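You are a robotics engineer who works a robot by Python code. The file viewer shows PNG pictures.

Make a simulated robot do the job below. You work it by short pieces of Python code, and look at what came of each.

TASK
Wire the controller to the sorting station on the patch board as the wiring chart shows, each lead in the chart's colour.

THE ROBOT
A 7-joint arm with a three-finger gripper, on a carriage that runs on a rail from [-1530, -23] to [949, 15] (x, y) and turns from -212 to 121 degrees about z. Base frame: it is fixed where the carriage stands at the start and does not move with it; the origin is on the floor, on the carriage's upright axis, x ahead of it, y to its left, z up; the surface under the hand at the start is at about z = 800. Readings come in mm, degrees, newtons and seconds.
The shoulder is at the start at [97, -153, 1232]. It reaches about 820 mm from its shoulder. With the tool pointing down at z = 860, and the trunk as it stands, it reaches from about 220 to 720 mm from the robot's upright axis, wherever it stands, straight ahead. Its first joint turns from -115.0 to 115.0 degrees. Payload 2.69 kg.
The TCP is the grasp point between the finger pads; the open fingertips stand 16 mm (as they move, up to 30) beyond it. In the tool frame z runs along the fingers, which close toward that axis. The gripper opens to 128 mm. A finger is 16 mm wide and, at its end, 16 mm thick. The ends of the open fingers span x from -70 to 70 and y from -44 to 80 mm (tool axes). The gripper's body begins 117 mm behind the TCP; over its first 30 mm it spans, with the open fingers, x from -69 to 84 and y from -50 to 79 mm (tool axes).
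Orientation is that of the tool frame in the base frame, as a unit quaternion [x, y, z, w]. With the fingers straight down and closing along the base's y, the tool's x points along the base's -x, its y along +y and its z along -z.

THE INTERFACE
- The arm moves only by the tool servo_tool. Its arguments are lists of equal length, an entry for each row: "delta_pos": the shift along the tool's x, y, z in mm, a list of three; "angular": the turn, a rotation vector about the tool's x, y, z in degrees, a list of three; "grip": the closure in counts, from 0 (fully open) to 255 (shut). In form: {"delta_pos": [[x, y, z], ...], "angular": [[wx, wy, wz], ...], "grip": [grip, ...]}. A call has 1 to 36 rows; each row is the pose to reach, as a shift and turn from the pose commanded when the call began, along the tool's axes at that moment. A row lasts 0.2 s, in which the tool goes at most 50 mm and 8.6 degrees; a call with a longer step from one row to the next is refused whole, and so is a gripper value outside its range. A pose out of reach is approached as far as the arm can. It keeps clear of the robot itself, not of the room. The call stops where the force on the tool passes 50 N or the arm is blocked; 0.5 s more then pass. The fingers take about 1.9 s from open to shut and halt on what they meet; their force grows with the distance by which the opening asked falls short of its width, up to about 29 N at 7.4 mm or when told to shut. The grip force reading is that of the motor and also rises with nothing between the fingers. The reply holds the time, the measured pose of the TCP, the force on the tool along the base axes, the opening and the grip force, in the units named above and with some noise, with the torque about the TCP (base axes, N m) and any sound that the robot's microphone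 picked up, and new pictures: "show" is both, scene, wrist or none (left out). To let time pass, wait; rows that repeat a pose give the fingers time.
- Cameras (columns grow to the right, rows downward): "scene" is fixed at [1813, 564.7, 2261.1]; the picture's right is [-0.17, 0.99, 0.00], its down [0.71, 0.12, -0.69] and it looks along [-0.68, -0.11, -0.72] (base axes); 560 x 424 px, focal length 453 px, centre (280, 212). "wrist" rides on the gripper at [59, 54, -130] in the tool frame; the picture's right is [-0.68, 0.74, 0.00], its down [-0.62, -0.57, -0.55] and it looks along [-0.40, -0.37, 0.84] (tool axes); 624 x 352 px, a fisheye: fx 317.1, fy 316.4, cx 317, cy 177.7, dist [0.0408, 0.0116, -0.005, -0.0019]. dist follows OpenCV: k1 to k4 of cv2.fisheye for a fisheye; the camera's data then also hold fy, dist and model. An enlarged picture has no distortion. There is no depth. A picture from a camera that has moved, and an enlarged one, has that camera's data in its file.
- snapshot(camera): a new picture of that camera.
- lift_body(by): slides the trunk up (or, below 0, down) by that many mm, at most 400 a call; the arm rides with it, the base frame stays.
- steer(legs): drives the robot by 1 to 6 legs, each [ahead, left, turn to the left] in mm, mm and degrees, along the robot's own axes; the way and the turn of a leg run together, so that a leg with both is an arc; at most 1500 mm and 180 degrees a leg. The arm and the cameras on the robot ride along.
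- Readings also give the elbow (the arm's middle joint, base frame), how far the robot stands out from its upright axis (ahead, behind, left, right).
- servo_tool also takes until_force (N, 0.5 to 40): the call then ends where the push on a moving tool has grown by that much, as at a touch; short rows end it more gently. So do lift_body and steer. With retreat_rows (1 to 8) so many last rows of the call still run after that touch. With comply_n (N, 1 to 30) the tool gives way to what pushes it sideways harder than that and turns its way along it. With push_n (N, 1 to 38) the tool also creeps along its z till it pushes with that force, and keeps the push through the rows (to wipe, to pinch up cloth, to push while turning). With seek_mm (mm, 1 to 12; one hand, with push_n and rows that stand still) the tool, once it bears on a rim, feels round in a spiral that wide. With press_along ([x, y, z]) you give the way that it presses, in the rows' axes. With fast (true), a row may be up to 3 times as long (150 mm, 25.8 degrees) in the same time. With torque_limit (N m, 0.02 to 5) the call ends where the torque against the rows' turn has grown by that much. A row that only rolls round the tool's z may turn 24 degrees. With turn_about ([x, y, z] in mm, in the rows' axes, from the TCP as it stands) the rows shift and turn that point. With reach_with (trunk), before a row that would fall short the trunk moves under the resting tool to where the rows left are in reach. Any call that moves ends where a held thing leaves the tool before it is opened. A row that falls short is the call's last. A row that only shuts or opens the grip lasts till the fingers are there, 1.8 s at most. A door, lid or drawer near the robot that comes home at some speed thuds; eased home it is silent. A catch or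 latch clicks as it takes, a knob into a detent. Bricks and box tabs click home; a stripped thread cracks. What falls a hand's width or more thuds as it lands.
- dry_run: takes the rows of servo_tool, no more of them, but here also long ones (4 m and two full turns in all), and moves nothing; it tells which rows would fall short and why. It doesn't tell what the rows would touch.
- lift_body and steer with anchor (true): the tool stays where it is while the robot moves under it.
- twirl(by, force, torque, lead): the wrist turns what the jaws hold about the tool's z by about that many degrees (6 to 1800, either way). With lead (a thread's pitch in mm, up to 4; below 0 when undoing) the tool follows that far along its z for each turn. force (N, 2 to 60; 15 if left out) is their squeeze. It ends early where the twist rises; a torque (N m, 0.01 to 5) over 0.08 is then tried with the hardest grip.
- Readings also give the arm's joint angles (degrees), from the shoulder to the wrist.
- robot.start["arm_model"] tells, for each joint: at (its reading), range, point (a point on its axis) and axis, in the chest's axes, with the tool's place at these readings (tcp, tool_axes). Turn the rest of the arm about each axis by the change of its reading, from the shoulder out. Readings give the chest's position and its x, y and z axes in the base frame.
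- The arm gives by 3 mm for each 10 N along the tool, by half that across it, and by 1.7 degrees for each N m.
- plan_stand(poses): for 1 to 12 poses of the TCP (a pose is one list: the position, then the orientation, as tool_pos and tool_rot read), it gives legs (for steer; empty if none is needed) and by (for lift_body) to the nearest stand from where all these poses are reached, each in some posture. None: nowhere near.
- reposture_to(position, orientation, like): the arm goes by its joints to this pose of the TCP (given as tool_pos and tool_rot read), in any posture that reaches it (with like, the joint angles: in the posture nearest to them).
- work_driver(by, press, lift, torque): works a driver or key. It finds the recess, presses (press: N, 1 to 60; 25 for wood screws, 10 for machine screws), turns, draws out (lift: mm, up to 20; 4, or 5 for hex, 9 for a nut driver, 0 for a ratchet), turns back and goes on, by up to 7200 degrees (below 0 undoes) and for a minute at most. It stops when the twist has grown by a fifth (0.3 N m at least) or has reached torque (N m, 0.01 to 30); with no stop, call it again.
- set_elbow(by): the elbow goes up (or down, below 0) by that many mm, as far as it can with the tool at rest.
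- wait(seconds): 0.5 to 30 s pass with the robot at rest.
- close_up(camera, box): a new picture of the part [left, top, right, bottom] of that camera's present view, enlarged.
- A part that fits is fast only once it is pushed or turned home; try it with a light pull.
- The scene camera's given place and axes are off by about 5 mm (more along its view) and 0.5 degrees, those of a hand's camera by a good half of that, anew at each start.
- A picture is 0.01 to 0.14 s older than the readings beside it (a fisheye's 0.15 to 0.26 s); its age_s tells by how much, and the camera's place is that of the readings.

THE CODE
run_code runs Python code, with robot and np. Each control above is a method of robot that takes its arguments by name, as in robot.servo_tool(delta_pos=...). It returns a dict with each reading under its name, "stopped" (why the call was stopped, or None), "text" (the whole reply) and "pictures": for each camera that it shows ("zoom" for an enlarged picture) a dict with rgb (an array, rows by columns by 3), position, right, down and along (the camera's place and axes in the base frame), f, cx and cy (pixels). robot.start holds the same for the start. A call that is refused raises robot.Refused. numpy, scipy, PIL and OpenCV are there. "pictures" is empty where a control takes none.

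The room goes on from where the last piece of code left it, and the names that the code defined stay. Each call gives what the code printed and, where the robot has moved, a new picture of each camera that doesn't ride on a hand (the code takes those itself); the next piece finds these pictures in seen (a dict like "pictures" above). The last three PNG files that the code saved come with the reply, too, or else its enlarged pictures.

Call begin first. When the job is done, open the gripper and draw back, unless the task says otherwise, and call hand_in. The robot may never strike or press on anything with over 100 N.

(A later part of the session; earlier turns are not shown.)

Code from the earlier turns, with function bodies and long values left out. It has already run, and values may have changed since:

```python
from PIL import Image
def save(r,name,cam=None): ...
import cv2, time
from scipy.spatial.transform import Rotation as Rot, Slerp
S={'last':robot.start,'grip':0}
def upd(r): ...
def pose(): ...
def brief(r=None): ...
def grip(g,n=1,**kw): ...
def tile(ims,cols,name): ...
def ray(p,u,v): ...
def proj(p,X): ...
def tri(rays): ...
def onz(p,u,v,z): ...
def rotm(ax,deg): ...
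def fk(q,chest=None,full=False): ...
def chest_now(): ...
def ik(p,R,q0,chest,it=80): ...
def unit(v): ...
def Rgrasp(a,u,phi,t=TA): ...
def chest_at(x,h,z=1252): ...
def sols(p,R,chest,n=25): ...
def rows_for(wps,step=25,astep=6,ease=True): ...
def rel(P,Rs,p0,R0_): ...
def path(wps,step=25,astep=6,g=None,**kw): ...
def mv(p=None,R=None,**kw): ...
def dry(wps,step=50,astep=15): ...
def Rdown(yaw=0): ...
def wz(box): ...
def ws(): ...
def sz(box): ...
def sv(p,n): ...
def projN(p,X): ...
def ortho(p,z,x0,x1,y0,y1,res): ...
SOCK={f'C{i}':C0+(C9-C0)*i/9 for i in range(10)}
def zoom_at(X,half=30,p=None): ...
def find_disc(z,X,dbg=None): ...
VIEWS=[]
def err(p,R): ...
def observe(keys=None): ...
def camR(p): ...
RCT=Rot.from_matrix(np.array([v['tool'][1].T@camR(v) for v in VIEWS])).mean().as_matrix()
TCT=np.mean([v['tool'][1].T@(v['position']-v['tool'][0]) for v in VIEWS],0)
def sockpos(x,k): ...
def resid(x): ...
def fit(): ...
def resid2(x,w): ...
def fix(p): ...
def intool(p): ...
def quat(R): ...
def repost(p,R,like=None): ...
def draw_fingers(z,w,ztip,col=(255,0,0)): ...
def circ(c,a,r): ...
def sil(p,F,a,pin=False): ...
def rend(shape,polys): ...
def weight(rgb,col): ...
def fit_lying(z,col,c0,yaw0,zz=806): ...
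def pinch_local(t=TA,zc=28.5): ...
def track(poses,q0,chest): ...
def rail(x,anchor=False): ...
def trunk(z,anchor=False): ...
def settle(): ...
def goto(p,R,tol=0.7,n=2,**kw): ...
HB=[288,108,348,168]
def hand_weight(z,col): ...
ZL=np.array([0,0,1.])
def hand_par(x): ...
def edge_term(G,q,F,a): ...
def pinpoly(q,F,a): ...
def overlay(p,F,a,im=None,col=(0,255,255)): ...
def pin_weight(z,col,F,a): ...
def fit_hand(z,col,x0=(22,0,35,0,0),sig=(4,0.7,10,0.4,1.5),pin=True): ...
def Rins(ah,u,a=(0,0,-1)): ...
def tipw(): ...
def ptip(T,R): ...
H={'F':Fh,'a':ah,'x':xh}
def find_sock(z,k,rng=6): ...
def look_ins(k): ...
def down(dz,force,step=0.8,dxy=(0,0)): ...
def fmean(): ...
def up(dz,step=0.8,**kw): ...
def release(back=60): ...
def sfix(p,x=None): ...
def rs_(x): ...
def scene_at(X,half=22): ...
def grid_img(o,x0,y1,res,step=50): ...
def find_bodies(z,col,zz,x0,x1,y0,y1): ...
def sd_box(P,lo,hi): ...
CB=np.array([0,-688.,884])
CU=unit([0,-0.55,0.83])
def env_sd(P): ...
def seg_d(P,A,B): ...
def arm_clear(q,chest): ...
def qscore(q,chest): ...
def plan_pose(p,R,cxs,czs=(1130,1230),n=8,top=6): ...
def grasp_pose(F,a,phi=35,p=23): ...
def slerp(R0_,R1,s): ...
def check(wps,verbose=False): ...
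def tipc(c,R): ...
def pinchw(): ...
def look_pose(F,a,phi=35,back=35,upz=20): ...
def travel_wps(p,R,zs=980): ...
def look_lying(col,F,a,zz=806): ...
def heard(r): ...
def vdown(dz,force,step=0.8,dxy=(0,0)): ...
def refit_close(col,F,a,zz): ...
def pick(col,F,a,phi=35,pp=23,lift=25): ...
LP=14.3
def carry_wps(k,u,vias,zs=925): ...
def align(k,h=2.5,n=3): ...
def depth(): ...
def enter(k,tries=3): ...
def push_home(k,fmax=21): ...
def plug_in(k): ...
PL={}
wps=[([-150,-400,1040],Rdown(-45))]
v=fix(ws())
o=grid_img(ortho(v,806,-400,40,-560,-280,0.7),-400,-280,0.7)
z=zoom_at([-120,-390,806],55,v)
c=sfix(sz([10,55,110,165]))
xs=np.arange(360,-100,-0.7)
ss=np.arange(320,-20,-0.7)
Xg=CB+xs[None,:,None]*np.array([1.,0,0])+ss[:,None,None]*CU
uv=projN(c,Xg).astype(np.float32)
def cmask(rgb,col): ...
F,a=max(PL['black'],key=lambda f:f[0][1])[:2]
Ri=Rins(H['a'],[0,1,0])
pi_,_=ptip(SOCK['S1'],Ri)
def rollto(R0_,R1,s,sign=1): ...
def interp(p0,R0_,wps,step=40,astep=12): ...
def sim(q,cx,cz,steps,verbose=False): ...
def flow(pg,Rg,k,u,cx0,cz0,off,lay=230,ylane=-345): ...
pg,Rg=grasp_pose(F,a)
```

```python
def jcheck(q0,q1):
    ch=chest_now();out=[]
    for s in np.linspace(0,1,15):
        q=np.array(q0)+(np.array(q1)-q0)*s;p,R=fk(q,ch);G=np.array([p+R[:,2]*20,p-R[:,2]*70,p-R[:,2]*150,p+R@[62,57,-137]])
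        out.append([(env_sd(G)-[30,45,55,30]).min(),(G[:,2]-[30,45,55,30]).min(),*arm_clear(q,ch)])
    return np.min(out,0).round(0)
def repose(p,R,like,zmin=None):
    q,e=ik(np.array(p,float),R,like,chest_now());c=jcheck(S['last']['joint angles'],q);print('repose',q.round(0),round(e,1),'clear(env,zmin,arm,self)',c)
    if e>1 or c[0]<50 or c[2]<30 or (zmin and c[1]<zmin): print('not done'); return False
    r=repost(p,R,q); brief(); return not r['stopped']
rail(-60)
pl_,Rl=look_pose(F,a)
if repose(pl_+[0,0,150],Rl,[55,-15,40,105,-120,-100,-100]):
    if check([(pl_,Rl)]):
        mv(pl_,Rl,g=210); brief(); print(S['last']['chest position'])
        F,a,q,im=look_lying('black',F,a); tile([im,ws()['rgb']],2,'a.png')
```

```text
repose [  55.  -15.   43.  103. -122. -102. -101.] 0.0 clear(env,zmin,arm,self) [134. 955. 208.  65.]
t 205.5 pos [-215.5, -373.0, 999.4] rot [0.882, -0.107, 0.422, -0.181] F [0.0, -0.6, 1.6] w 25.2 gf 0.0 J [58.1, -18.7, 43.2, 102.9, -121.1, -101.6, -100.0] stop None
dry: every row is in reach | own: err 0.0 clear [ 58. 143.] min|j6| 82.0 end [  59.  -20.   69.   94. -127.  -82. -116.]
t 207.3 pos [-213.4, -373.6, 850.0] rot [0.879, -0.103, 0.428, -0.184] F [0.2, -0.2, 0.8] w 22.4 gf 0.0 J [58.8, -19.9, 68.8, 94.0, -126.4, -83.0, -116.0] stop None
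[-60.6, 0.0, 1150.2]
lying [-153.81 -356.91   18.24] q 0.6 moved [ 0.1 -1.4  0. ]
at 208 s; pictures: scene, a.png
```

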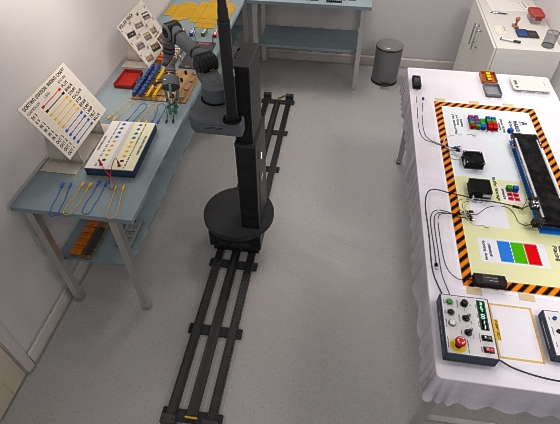

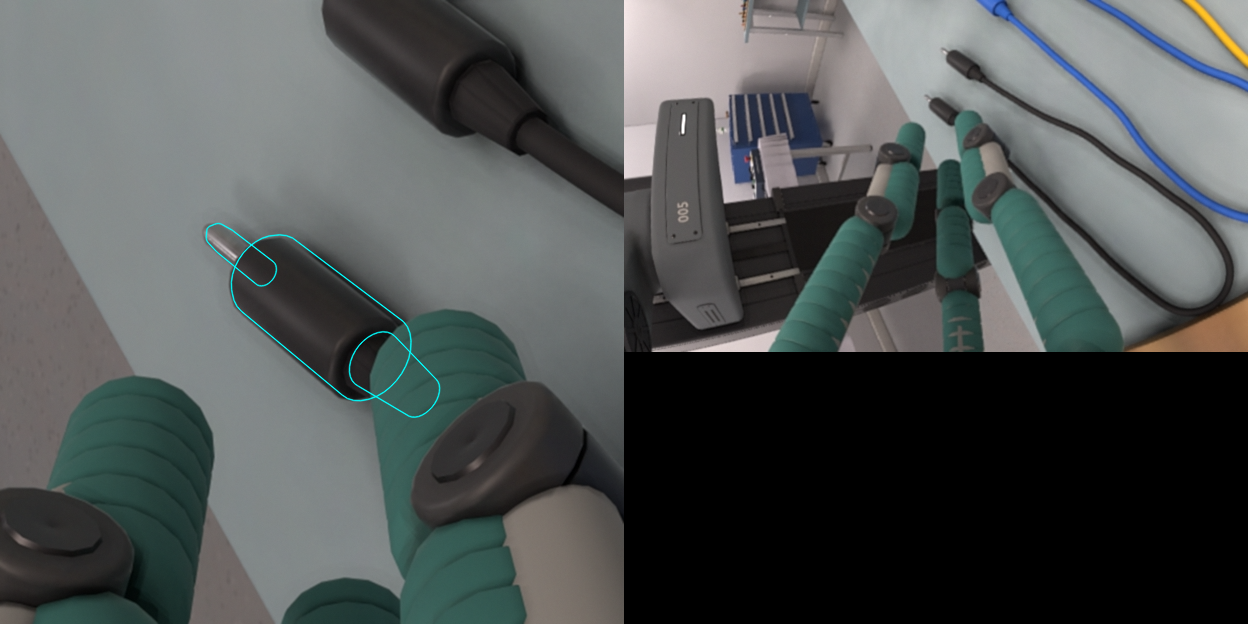

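```python
def yawv(d): return np.array([np.cos(np.radians(d)),np.sin(np.radians(d)),0])
c=F-a*13; a=yawv(17); F=c+a*13
import inspect
_fh=fit_hand
def fit_hand(z,col,x0=(22,-0.5,35,0,0),sig=(4,0.7,4,0.4,1.2),pin=True): return _fh(z,col,x0,sig,pin)
pick('black',F,a,pp=22.5)
```

```text
close refit q 0.86 d [-3.3 -3.4 -8. ]
touch1 1.4 True
w 18.4 0.2
touch2 -0.1 True
closed w 2.5 26.2 [-1.2, -0.8, 2.2]
STOP: stopped in row 3: the held thing left the tool; the commanded pose is now the measured one
lifted w 2.5
hand [22.03 -1.89 31.76  0.67  3.68] 0.61
at 218 s; pictures: scene, a.png
```

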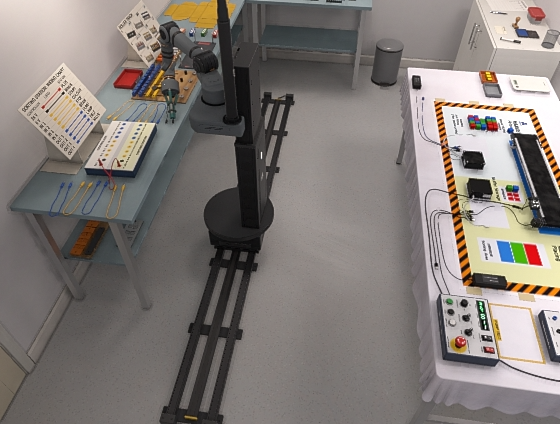

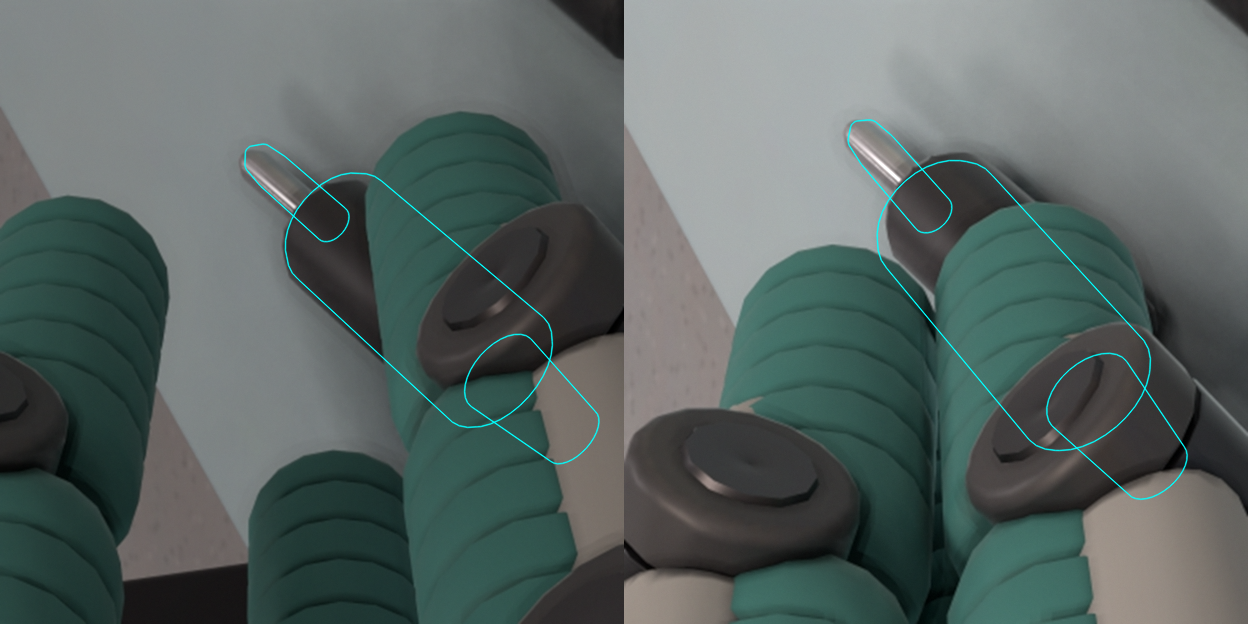

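```python
p,R=pose(); mv(p+[0,0,15],R)
pl_,Rl=look_pose(F,a,back=42); mv(pl_,Rl,g=210)
F,a,q,im=look_lying('black',F,a)
def pick_down(col,F,a,phi=35,pp=22):
    zz=F[2]; pg,Rg=grasp_pose(F,a,phi,pp)
    r=path([(pg+[0,0,18],Rg)],step=10,g=210)
    r=mv(pg+[0,0,7],Rg,step=4,until_force=5)
    if r['stopped']: return None
    for i in range(3):
        F2,a2,q,z,im0=refit_close(col,F,a,zz)
        pg2,_=grasp_pose(F2,a,phi,pp); d=pg2-z['tcp']; print('close refit q',round(q,2),'d',d.round(1))
        if q<0.6 or np.linalg.norm(d[:2])>6: Image.fromarray(im0).save('a.png'); print('bad refit'); return None
        if np.linalg.norm(d[:2])<1.5: break
        p,R=pose(); mv(p+[d[0],d[1],max(d[2]+5,-3)],Rg,step=3)
    r=vdown(11,4,0.8,dxy=d[:2]*0.6); print('touch1',round(pose()[0][2]-pg[2],1),bool(r['stopped']))
    r=grip(219,1)
    r=vdown(3,4,0.5); print('touch2',round(pose()[0][2]-pg[2],1),bool(r['stopped']),'w',r['grip_width'])
    for i in range(3):
        f=fmean()
        if f[2]>4.5: break
        up(-max((6-f[2])/3.2,0.7))
    F2,a2,q,z,im0=refit_close(col,F,a,zz)
    pg2,_=grasp_pose(F2,a,phi,pp); d=pg2-z['tcp']
    print('preload',S['last']['wrist_force'],'z',round(pose()[0][2]-pg[2],1),'q',round(q,2),'along',round(d@a,1),'lat',round(d@np.cross(ZL,a),1),'dz',round(d[2],1))
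    H.update(col=col,pp=pp,phi=phi,im0=im0)
    return d@a
im1=im
res=pick_down('black',F,a); tile([im1,H['im0']],2,'a.png')
```

```text
lying [-151.19 -356.29   17.71] q 0.7 moved [2.6 0.8 0. ]
close refit q 0.71 d [ 0.3 -1.6 -7.2]
close refit q 0.69 d [ 0.1  0.9 -5.9]
touch1 1.9 True
touch2 0.6 True w 17.9
preload [-1.5, -1.0, 6.7] z 0.4 q 0.7 along -0.7 lat -0.5 dz 0.1
at 231 s; pictures: scene, a.png
```

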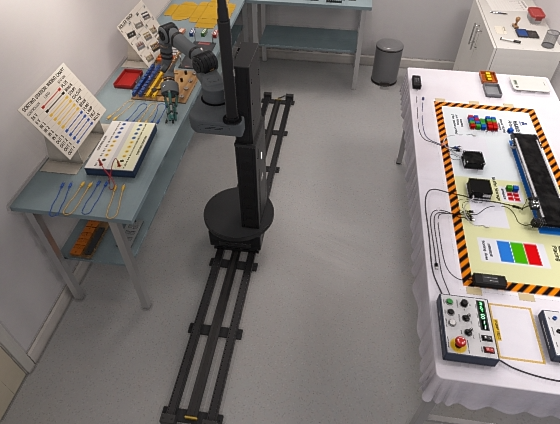

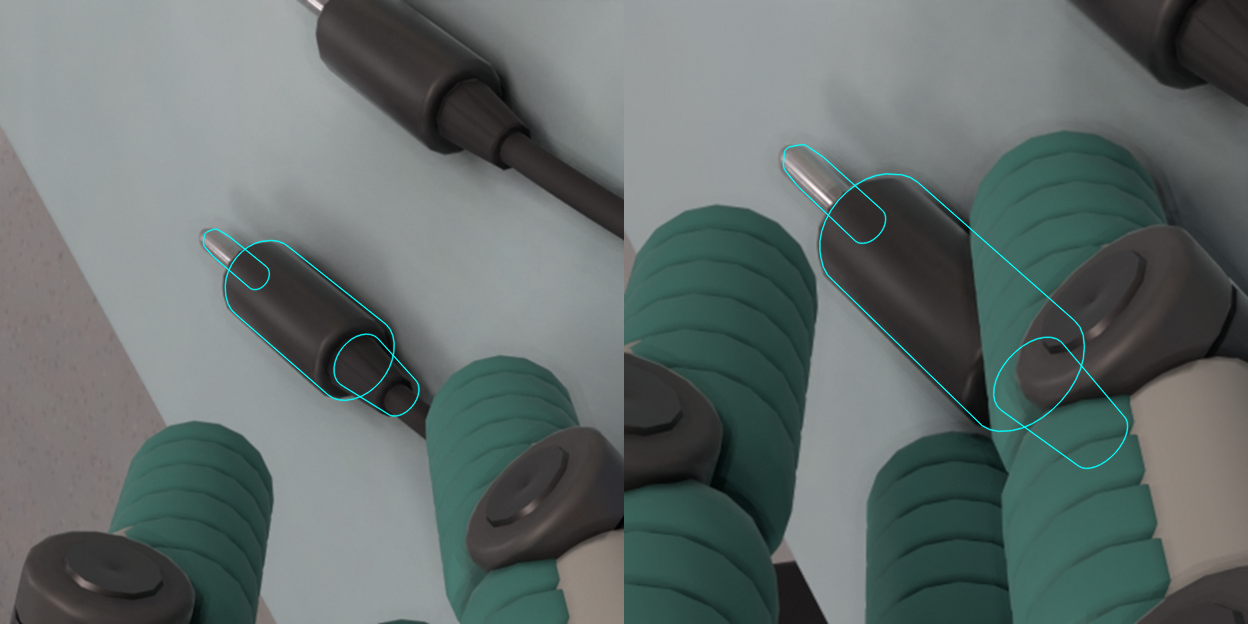

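```python
def preload():
    for i in range(3):
        f=fmean()
        if f[2]>4.5: break
        up(-max((6-f[2])/3.2,0.7))
def nudge(s,a):
    up(4); p,R=pose(); mv(p+a*s,R); vdown(7,4,0.7); preload()
def pick_close(lift=25):
    col=H['col']
    r=grip(255,2); print('closed w',r['grip_width'],r['grip_force'],r['wrist_force'])
    if not 13<r['grip_width']<17.5: print('GRASP FAILED'); return False
    p,R=pose(); r=mv(p+[0,0,lift],R,step=5); settle(); print('lifted w',S['last']['grip_width'])
    z=wz(HB);Fh,ah,xh,q,im=fit_hand(z,col,x0=(H['pp'],-0.5,H['phi'],0,0));H.update(F=Fh,a=ah,x=xh);print('hand',xh,round(q,2))
    tile([H['im0'],im],2,'a.png'); return 13<S['last']['grip_width']<17.5
nudge(2.5,a)
F2,a2,q,z,H['im0']=refit_close('black',F,a,806); d=grasp_pose(F2,a,35,20)[0]-z['tcp'];print(d@a,S['last']['wrist_force']);H['pp']=20.5
pick_close()
```

```text
-0.18770779610543842 [1.7, -0.9, 5.2]
closed w 15.5 28.5 [-0.1, 1.4, 2.8]
lifted w 15.5
hand [21.93 -0.78 35.85 -0.1   1.18] 0.76
at 240 s; pictures: scene, a.png
```

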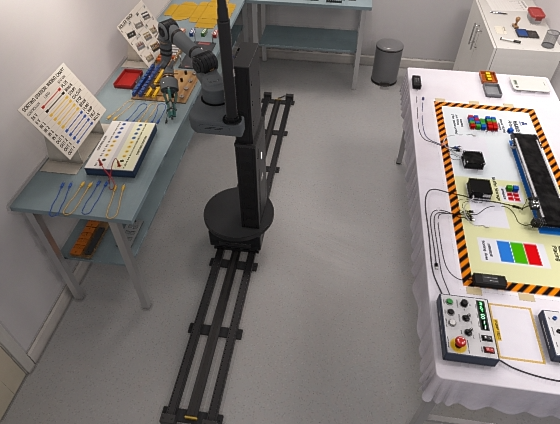

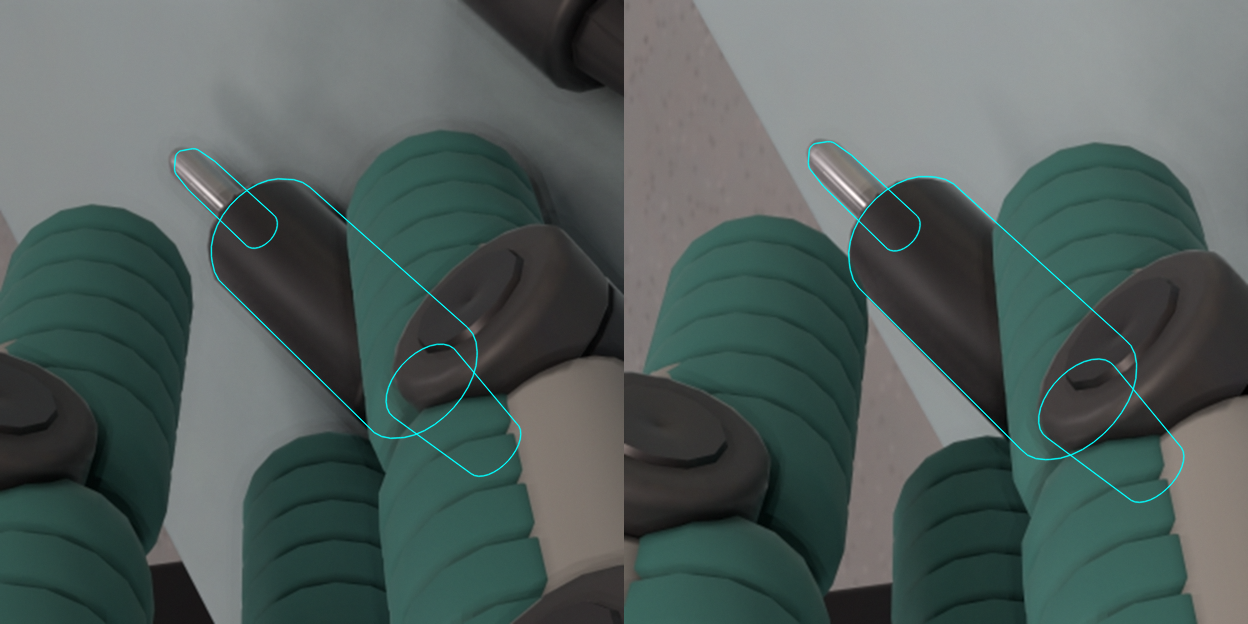

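```python
p,R=pose(); mv(p+[0,-10,70],R,step=15)
trunk(1360); brief(); print(tipw())
p,R=pose(); T=tipw()
wps=[ptip([T[0],T[1],1235],R)]
if check(wps): path(wps,step=15); settle(); brief()
sv(scene_at([-150,-400,1000],62),'a.png')
```

```text
t 244.4 pos [-179.1, -372.9, 1130.7] rot [0.883, -0.091, 0.42, -0.188] F [-0.6, 0.7, -0.5] w 16.0 gf 28.9 J [56.7, -22.3, 53.4, 107.6, -124.1, -83.6, -113.9] stop None
[-126.81 -356.35 1107.29]
dry: every row is in reach | own: err 0.0 clear [372. 112.] min|j6| 88.0 end [  54.  -19.   33.  108. -117. -106.  -95.]
t 247.3 pos [-178.1, -372.0, 1257.4] rot [0.883, -0.092, 0.42, -0.187] F [0.2, 0.7, -0.7] w 16.0 gf 28.5 J [54.4, -18.8, 32.8, 108.9, -117.4, -106.0, -94.9] stop None
at 247 s; pictures: scene, a.png
```

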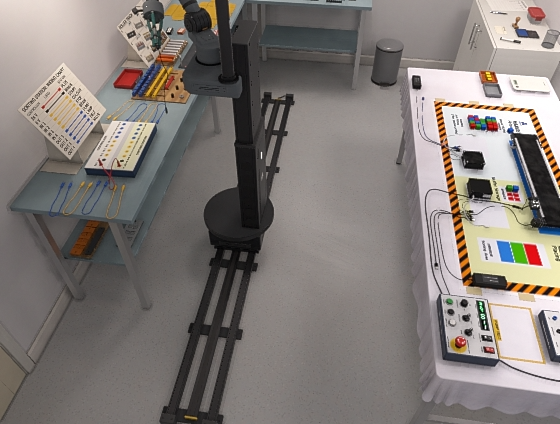

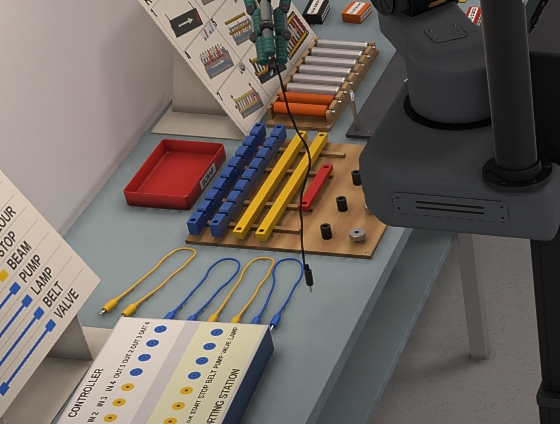

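```python
def ony(p,u,v,y):
    o,d=ray(p,u,v); return o+d*(y-o[1])/d[1]
zz_=scene_at([-150,-400,1000],62); print(ony(zz_,311,292,-375))
p,R=pose();T1=tipw();Rx=Rins(H['a'],[-1,0,0]);T2=np.array([T1[0]-30,-385,1160])
wps=[ptip(T1+(T2-T1)*s,rollto(R,Rx,s)) for s in(.25,.5,.75,1)]
if check(wps): path(wps,step=15,astep=5); settle(); brief()
zz_=scene_at([-150,-400,1000],62)
z=wz(HB)
tile([zz_['rgb'],overlay(intool(z),H['F'],H['a'])],2,'a.png'); sv(ws(),'b.png')
```

```text
[-149.09 -375.    858.79]
dry: would fall short: row 12 (row 12: joint 6, 7 at its end (1 is at the shoulder); short by 1.0 mm and 48.0 degrees; another posture of the arm reaches the last pose; with reach_with the robot looks for a place from which the rows are in reach) | own: err 0.0 clear [436.  67.] min|j6| 70.0 end [  44.   -4.   17.  132. -128.  -70.   76.]
at 251 s; pictures: scene, a.png, b.png
```

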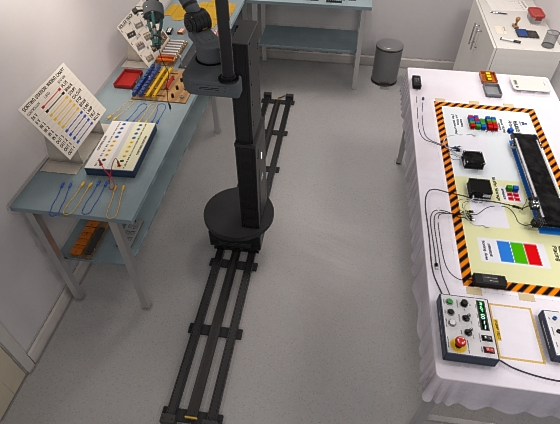

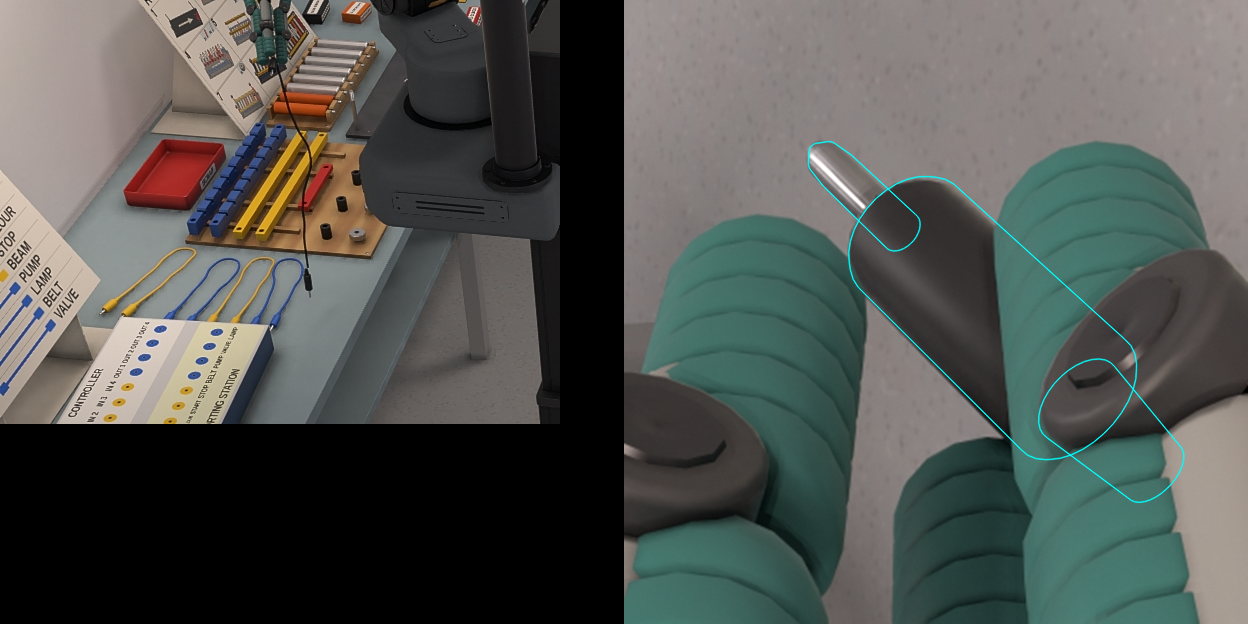

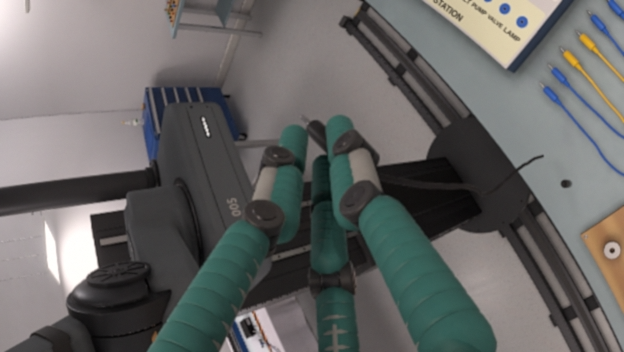

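```python
def rel(P,Rs,p0,R0_):
    A=[];prev=np.zeros(3)
    for R in Rs:
        v=Rot.from_matrix(R0_.T@R).as_rotvec();n=np.linalg.norm(v)
        if n>1e-6:
            c=[v/n*(n+k*2*np.pi) for k in(-1,0,1)];v=min(c,key=lambda w:np.linalg.norm(w-prev))
        prev=v;A.append(list(map(float,np.degrees(v))))
    return [list(map(float,R0_.T@(p-p0))) for p in P],A
T2=np.array([T1[0]-30,-385,1185])
wps=[ptip(T1+(T2-T1)*s,rollto(R,Rx,s)) for s in(.25,.5,.75,1)]
if check(wps): path(wps,step=15,astep=5); settle(); brief()
zz_=scene_at([-150,-400,1000],62)
tile([zz_['rgb'],ws()['rgb']],2,'a.png')
```

```text
dry: every row is in reach | own: err 0.0 clear [436.  67.] min|j6| 76.0 end [  44.   -3.   13.  130. -128.  -77.   81.]
t 262.5 pos [-179.9, -383.4, 1239.4] rot [0.25, 0.917, 0.067, 0.303] F [0.2, -0.6, -0.5] w 16.0 gf 28.3 J [43.9, -2.7, 13.0, 130.0, -127.8, -76.6, 80.6] stop None
at 263 s; pictures: scene, a.png
```

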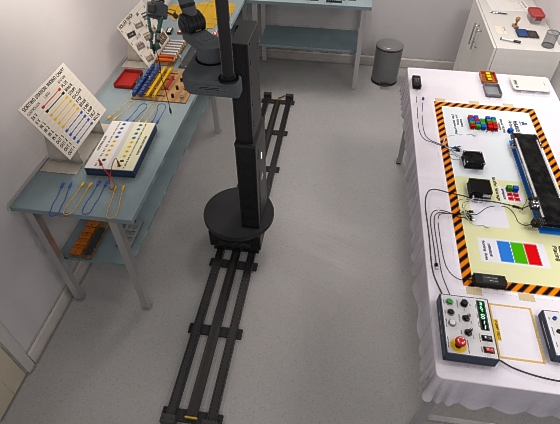

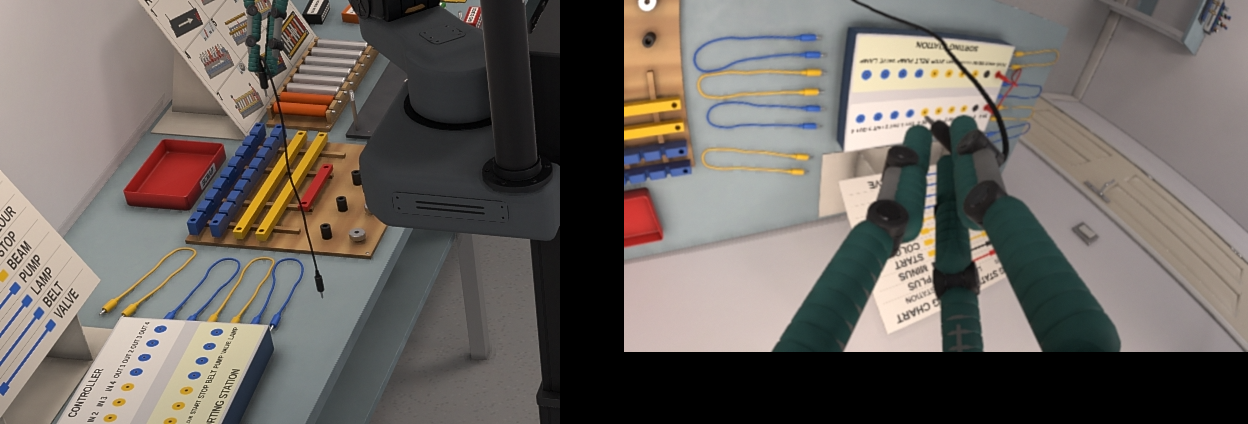

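```python
rail(520); upd(robot.wait(seconds=8)); print(tipw())
ims=[]
for i in range(3):
    zz_=scene_at([470,-370,960],50); ims.append(zz_['rgb']); upd(robot.wait(seconds=0.5))
tile(ims+[ws()['rgb']],2,'a.png')
```

```text
[ 430.84 -374.83 1185.28]
at 277 s; pictures: scene, a.png
```

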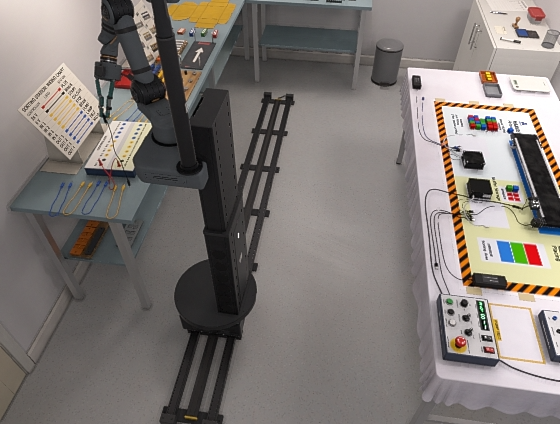

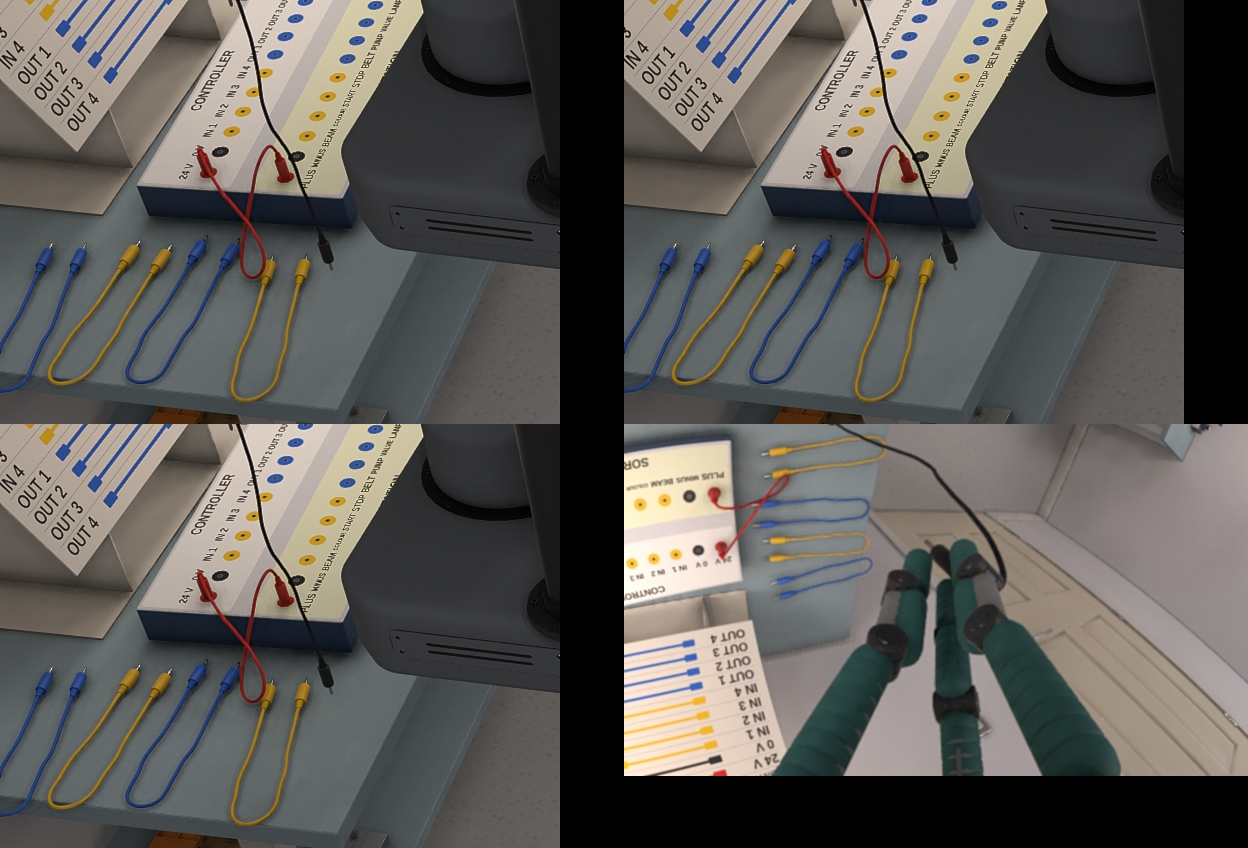

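```python
for zq in(850,870,890): print(onz(zz_,331,270,zq))
Tq=onz(zz_,331,270,872); T=tipw(); off=Tq-T; print(off)
def tipmove(pts,R,**kw):
    w=[ptip(t,R) for t in pts]
    if check(w): return path(w,**kw)
y0=-350-off[1]
tipmove([[520-off[0],y0,1150]],Rx,step=10); upd(robot.wait(seconds=3))
tipmove([[510-off[0],y0,1112],[440,y0,1095],[400,y0+5,1075]],Rx,step=8)
settle(); zz_=scene_at([470,-370,900],45); sv(zz_,'a.png'); brief()
```

```text
[ 436.83 -355.65  850.  ]
[ 456.38 -342.61  870.  ]
[ 475.93 -329.58  890.  ]
[  27.49   33.53 -313.28]
dry: every row is in reach | own: err 0.0 clear [480.  38.] min|j6| 61.0 end [  38.   -6.   15.  140. -124.  -61.   72.]
dry: every row is in reach | own: err 0.0 clear [405.  38.] min|j6| 53.0 end [  46.   -2.   36.  129. -129.  -55.   58.]
t 286.1 pos [375.3, -376.9, 1127.1] rot [0.248, 0.919, 0.067, 0.3] F [-0.1, 0.0, -0.6] w 16.0 gf 28.8 J [45.9, -2.2, 35.7, 128.9, -128.7, -55.1, 57.9] stop None
at 286 s; pictures: scene, a.png
```

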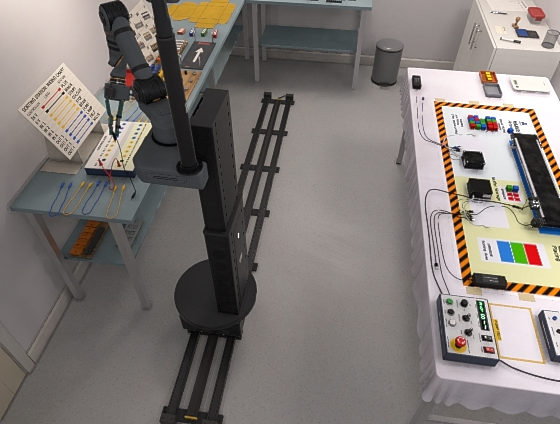

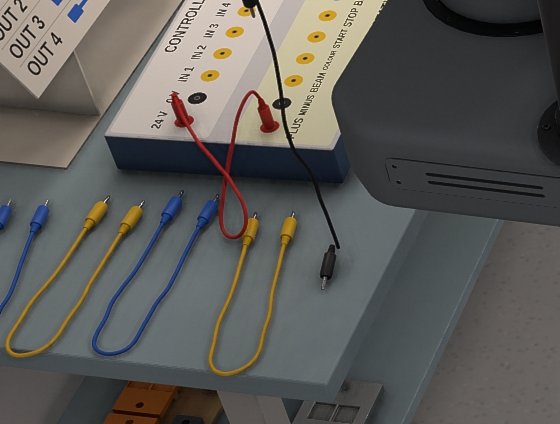

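```python
tipmove([[330,-380,1035]],Rx,step=10)
trunk(1250); print(tipw())
H['R']=Rx;K=SOCK['S1']
tipmove([[255,-420,900],K+[-15,0,20],K+[0,0,8]],Rx,step=12); brief()
im=align('S1'); tile([im,scene_at([380,-420,850],40)['rgb']],2,'a.png')
```

```text
dry: every row is in reach | own: err 0.0 clear [365. 121.] min|j6| 57.0 end [  50.   -0.   48.  113. -134.  -60.   60.]
[ 330.45 -380.17  927.33]
dry: every row is in reach | own: err 0.1 clear [187. 181.] min|j6| 65.0 end [  48.   -1.   72.   71. -131.  -79.   78.]
t 295.8 pos [239.8, -469.2, 910.3] rot [0.25, 0.919, 0.067, 0.299] F [0.3, 0.2, 0.9] w 16.0 gf 29.3 J [47.9, -0.7, 72.2, 70.6, -131.0, -78.7, 77.9] stop None
S1 tip-sock [ 1.05 -1.4   6.2 ] q 0.56 sock dev [ 0.  -0.2  0. ] cam-read [ 0.4  0.2 -0.2] axis [-0. -0. -1.]
S1 tip-sock [-0.7   2.56  4.64] q 0.37 sock dev [ 2.4 -0.6  0. ] cam-read [2.1 1.1 0.4] axis [ 0.01  0.   -1.  ]
S1 tip-sock [-0.07 -0.54  1.83] q 0.44 sock dev [ 0.8 -0.1  0. ] cam-read [-0.2  0.3  0. ] axis [-0. -0. -1.]
at 299 s; pictures: scene, a.png
```

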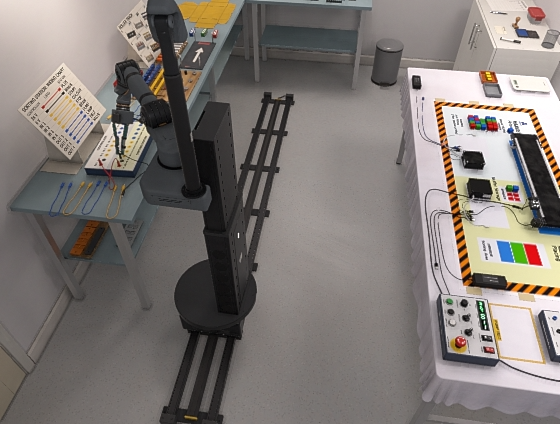

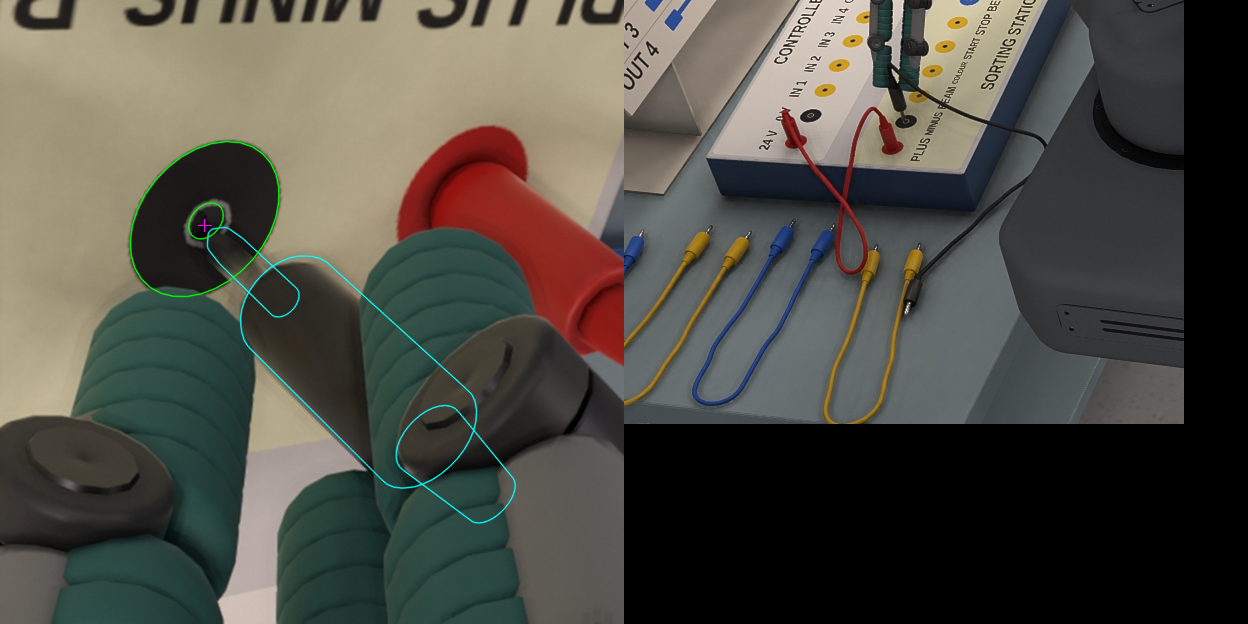

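```python
def enter(k,tries=4):
    d=H['d']
    for i in range(tries):
        f0=S['last']['wrist_force'][2]
        r=vdown(max(depth()+7,3.5),max(7-max(f0,0),3),0.7,dxy=(-d[0],-d[1]) if np.linalg.norm(d[:2])>0.5 else (0,0))
        print('enter depth',round(depth(),1),'F',r['wrist_force'],'stop' if r['stopped'] else 'free',heard(r))
        if depth()<-4.0: return True
        d,q,im=look_ins(k); Image.fromarray(im).save('a.png')
        if np.linalg.norm(d[:2])>3.5 or q<0.12: return False
        if np.linalg.norm(d[:2])>1.4: up(1.5)
    return False
def finish(k,back=70):
    if plug_in(k):
        im=np.array(Image.open('a.png')); release(back); settle(); brief()
        tile([im[100:524,100:524],scene_at(SOCK[k]+[80,20,0],45)['rgb']],2,'a.png'); return True
finish('S1')
```

```text
enter depth -7.0 F [-0.8, 2.4, 4.0] free []
 push depth -8.4 F [-0.6  1.7  9.1] []
 push depth -11.8 F [0.9 1.8 9. ] ['heard: snap']
 seat depth -14.0 F [-0.4  1.4 10.2] []
 eased -14.0 [ 0.1  0.4 -0.5]
S1 tip-sock [ -0.03   0.6  -13.6 ] q 0.27 sock dev [ 0.4 -0.5  0. ] cam-read [ 0.1 -0.4  0.5] axis [ 0.  0. -1.]
open F [0.3, -0.3, 0.1] 20.5
t 312.9 pos [197.6, -466.9, 957.7] rot [0.249, 0.918, 0.069, 0.3] F [-0.1, -0.8, 0.5] w 25.0 gf 0.0 J [49.3, 0.9, 71.2, 58.8, -128.2, -94.9, 87.9] stop None
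at 313 s; pictures: scene, a.png
```

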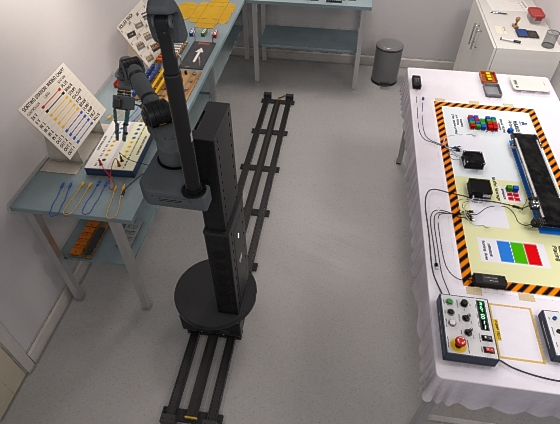

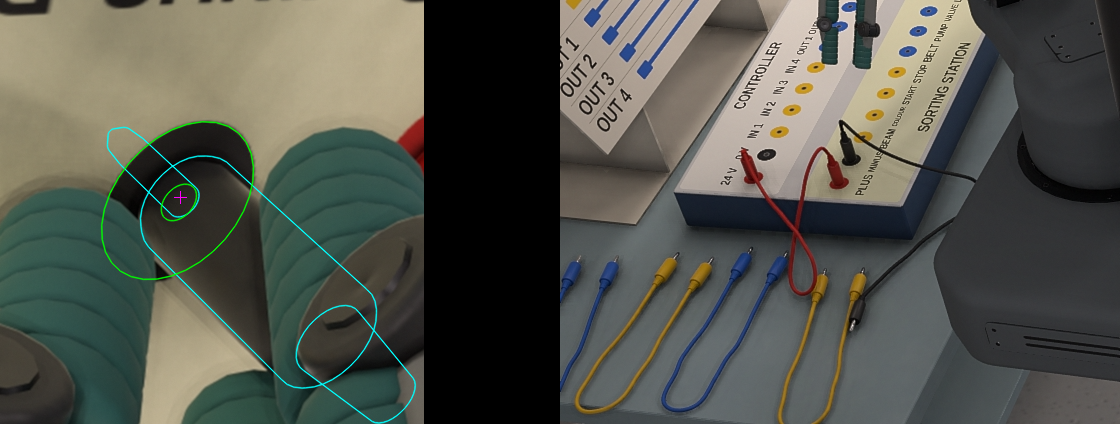

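```python
def topview(c,yaw=-45,h=200):
    # TCP place so that point c is seen in the clear upper part of the picture
    R=Rdown(yaw); d=R@RCT@unit([0,-0.33,1]); o=np.array(c,float)-d*((h+130)/-d[2]); return o-R@TCT,R
p,R=pose(); mv(p+[0,0,60],R)
tp,Rt=topview([430,-385,806],-45,190);print(tp)
wps=[(tp,Rt)]
if not check(wps):
    tp,Rt=topview([430,-385,806],-20,190); wps=[(tp,Rt)]; print(check(wps))
```

```text
[ 430.27 -379.81  994.95]
dry: every row is in reach | own: err 56.5 clear [302.  48.] min|j6| 9.0 end [  -7.   41.   22.  146. -163.   -9.   98.]
at 314 s; pictures: scene
```

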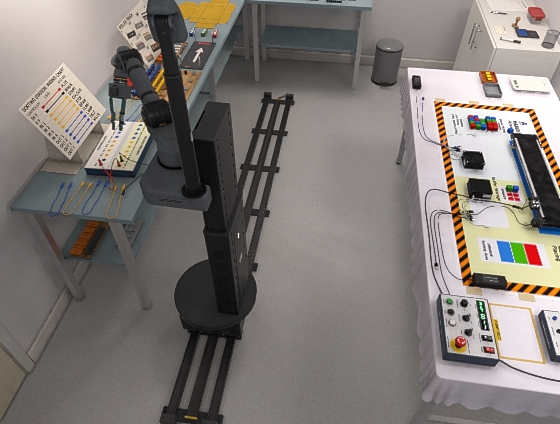

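```python
def view_pose(c,R,uv=(255,70),dist=300):
    q=intool(VIEWS[0]); o,d=ray(q,*uv); return np.array(c,float)-R@(o+d*dist),R
vp=view_pose([425,-385,806],Rx,dist=320);print(vp[0])
rail(640)
if check([vp]): path([vp]); settle(); brief()
v=ws(); z=zoom_at([435,-405,806],45,v)
f=find_bodies(fix(z),'black',806,400,500,-450,-360)
o=grid_img(ortho(fix(v),806,240,600,-560,-260,0.6),240,-260,0.6)
tile([o,overlay(fix(z),f[0][0],f[0][1]) if f else z['rgb']],2,'a.png')
```

```text
[ 378.58 -371.58  977.88]
dry: every row is in reach | own: err 0.0 clear [254. 178.] min|j6| 65.0 end [  51.    3.   51.  106. -136.  -65.   63.]
t 317.7 pos [379.4, -373.7, 977.8] rot [0.251, 0.918, 0.069, 0.299] F [0.2, -0.4, 1.1] w 25.0 gf 0.1 J [50.3, 3.4, 50.4, 105.7, -136.3, -66.1, 63.7] stop None
black centre,yaw [ 434.15 -401.78    9.45] q 0.91 0.82
at 318 s; pictures: scene, a.png
```

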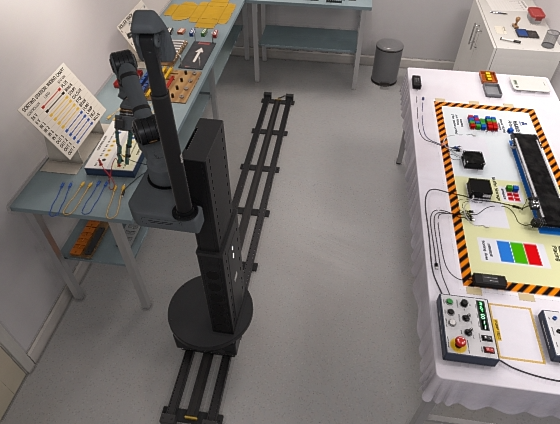

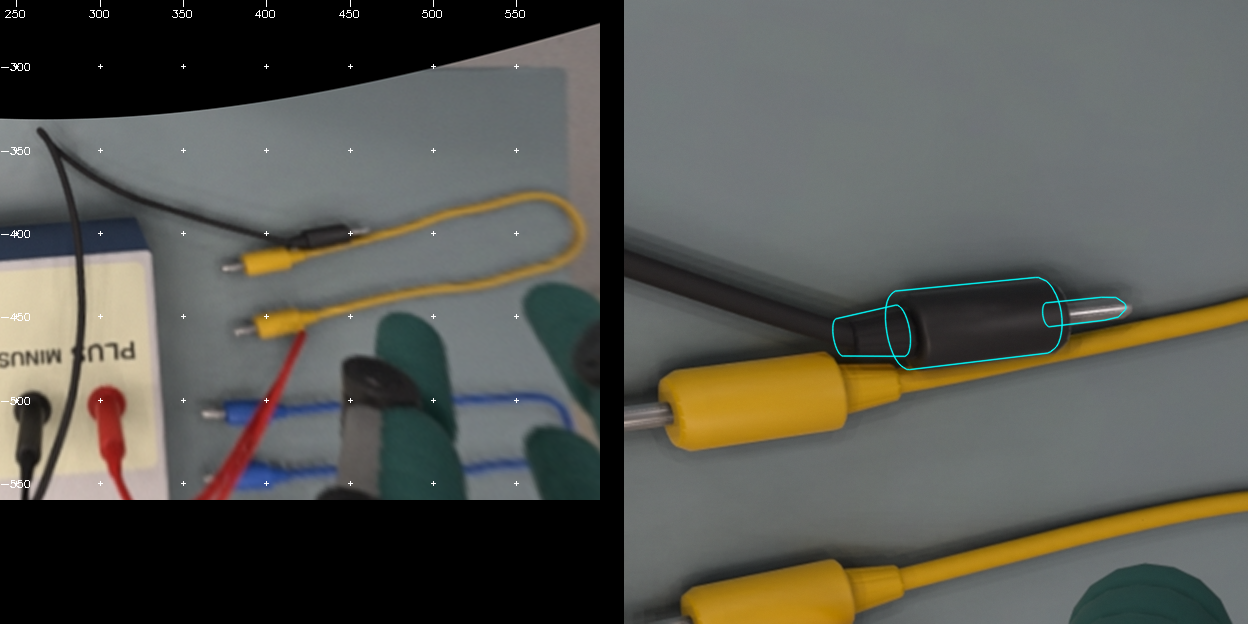

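```python
def cable3d(views,col,lo,hi,res=1.0,thr=0.6):
    g=np.stack(np.meshgrid(*[np.arange(a_,b_,res) for a_,b_ in zip(lo,hi)],indexing='ij'),-1);sc=np.ones(g.shape[:3],np.float32)
    for v in views:
        m=cv2.GaussianBlur((col(v['rgb']) if callable(col) else cmask(v['rgb'],col)).astype(np.float32),(0,0),1.0);uv=projN(v,g)-0.5
        i=np.round(uv[...,1]).astype(int);j=np.round(uv[...,0]).astype(int);ok=(i>=0)&(j>=0)&(i<m.shape[0])&(j<m.shape[1])
        sc*=np.where(ok,m[np.clip(i,0,m.shape[0]-1),np.clip(j,0,m.shape[1]-1)],0)
    return g[sc>thr]
zw=fix(zoom_at([360,-390,815],60,v)); zs=scene_at([360,-385,815],16)
dark=lambda im: im.max(2)<55
P=cable3d([zw,zs],dark,[300,-415,798],[420,-330,870],thr=0.4)
for x in range(305,420,10):
    m=np.abs(P[:,0]-x)<2
    if m.any(): print(x,P[m].mean(0),P[m].std(0),m.sum())
tile([zw['rgb'],zs['rgb']],2,'a.png')
```

```text
305 [ 305.03 -373.88  803.63] [0.82 6.71 5.67] 154
315 [ 315.08 -386.18  802.78] [ 0.81 10.54  7.78] 278
325 [ 324.85 -387.15  808.07] [ 0.81  9.11 10.16] 340
335 [ 335.03 -383.07  806.42] [0.81 2.47 7.94] 150
345 [ 345.03 -382.01  820.69] [ 0.82  3.83 12.97] 332
355 [ 355.01 -382.64  828.4 ] [ 0.82  5.15 17.37] 404
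365 [ 365.   -387.07  838.31] [ 0.81  8.14 19.27] 547
375 [ 375.03 -384.96  847.02] [ 0.81  8.09 22.16] 550
385 [ 385.01 -388.58  848.99] [ 0.82 12.29 25.51] 470
395 [ 394.97 -402.18  812.18] [ 0.81  4.3  20.45] 157
405 [ 405.04 -404.61  804.47] [0.81 3.63 4.14] 237
415 [ 414.97 -402.45  808.56] [0.81 4.46 5.44] 352
at 318 s; pictures: a.png
```

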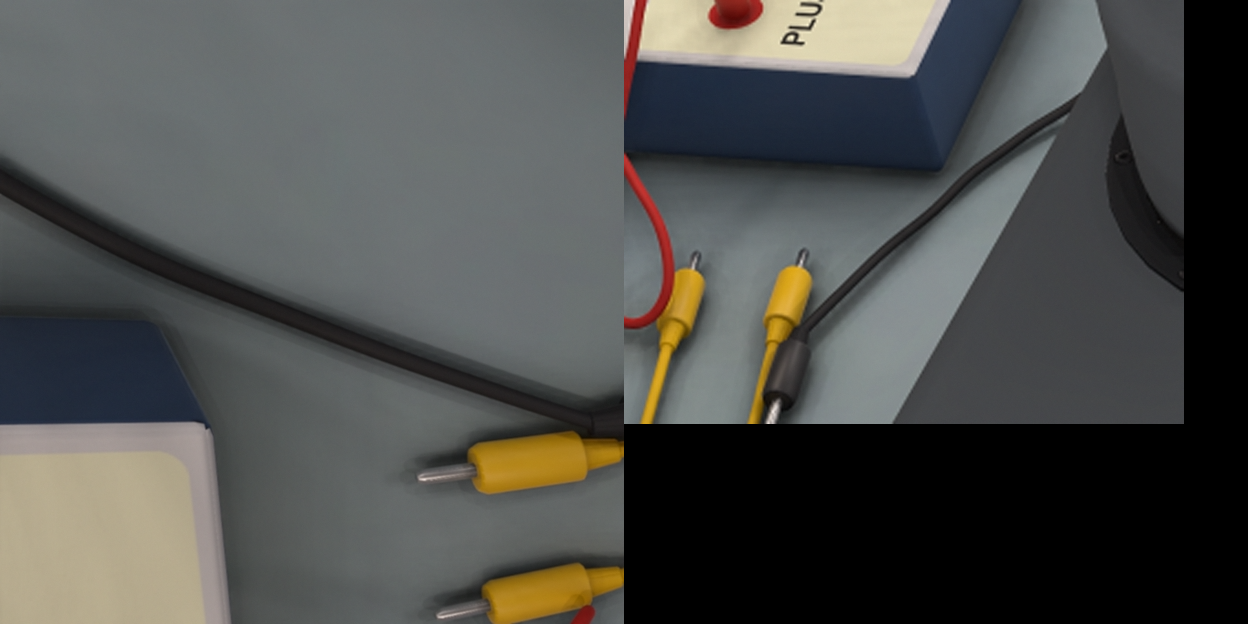

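```python
cp=onz(zw,430,370,804); cp2=onz(zw,330,326,804); print(cp,cp2,np.degrees(np.arctan2(*(cp2-cp)[[1,0]])))
cp=onz(zw,400,357,804);print(cp)
for yaw in(-80,40):
    print(yaw)
    for s_,cx,cz,q in [t for t in plan_pose(np.r_[cp[:2],829],Rdown(yaw),[640,760],czs=(1080,1160),top=0) if t[3][5]<0][:5]: print(round(s_),cx,cz,q.round(0))
print(S['last']['chest position'])
```

```text
[ 374.55 -396.23  804.  ] [ 353.35 -388.45  804.  ] 159.83665787989065
[ 367.9  -393.84  804.  ]
-80
3 760 1160 [ -24.   91.   74.   48. -161.  -68.  122.]
2 760 1080 [ -14.   80.   57.   66. -162.  -67.  122.]
40
1 760 1080 [ 110.  -77.   55.   71. -163.  -64.   36.]
-6 640 1080 [ -75.  130.   78.   19. -149. -100.   26.]
[638.8, 9.7, 1248.6]
at 318 s; pictures: none, as the robot has not moved
```

```python
for yaw in(-80,40,160):
    print(yaw)
    for s_,cx,cz,q in plan_pose(np.r_[cp[:2],829],Rdown(yaw),[640,720,800],czs=(1030,1100),top=5): print(round(s_),cx,cz,q.round(0))
```

```text
-80
42 640 1030 [ 11.  43.  24. 121. -11.  41. -73.]
39 640 1030 [ 22.  27.  21. 126. -10.  38. -68.]
35 720 1100 [ 47.  -1.  38. 117.  -7.  29. -63.]
35 640 1030 [-40. 100.  44.  80. -18.  66. -87.]
33 720 1030 [ 79. -45.  32. 104. -13.  51. -56.]
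40
28 720 1030 [-27.  92.  52.  64. -21.  76. 144.]
22 720 1100 [-22.  87.  56.  74. -16.  59. 150.]
17 800 1100 [ 23.  40.  50.  88. -13.  49. 155.]
14 640 1100 [  90.  -70.   41.  110.   -9.   34. -158.]
12 800 1030 [ 43.  13.  37.  94. -15.  57. 160.]
160
55 800 1030 [ 45.  10.  37.  94. -15.  57.  41.]
52 800 1030 [ 60. -10.  37.  94. -15.  56.  46.]
51 800 1100 [ 57.  -6.  46.  97. -11.  43.  49.]
50 720 1030 [ 16.  43.  32. 105. -13.  50.  38.]
46 640 1030 [-29.  89.  39.  91. -16.  58.  35.]
at 318 s; pictures: none, as the robot has not moved
```

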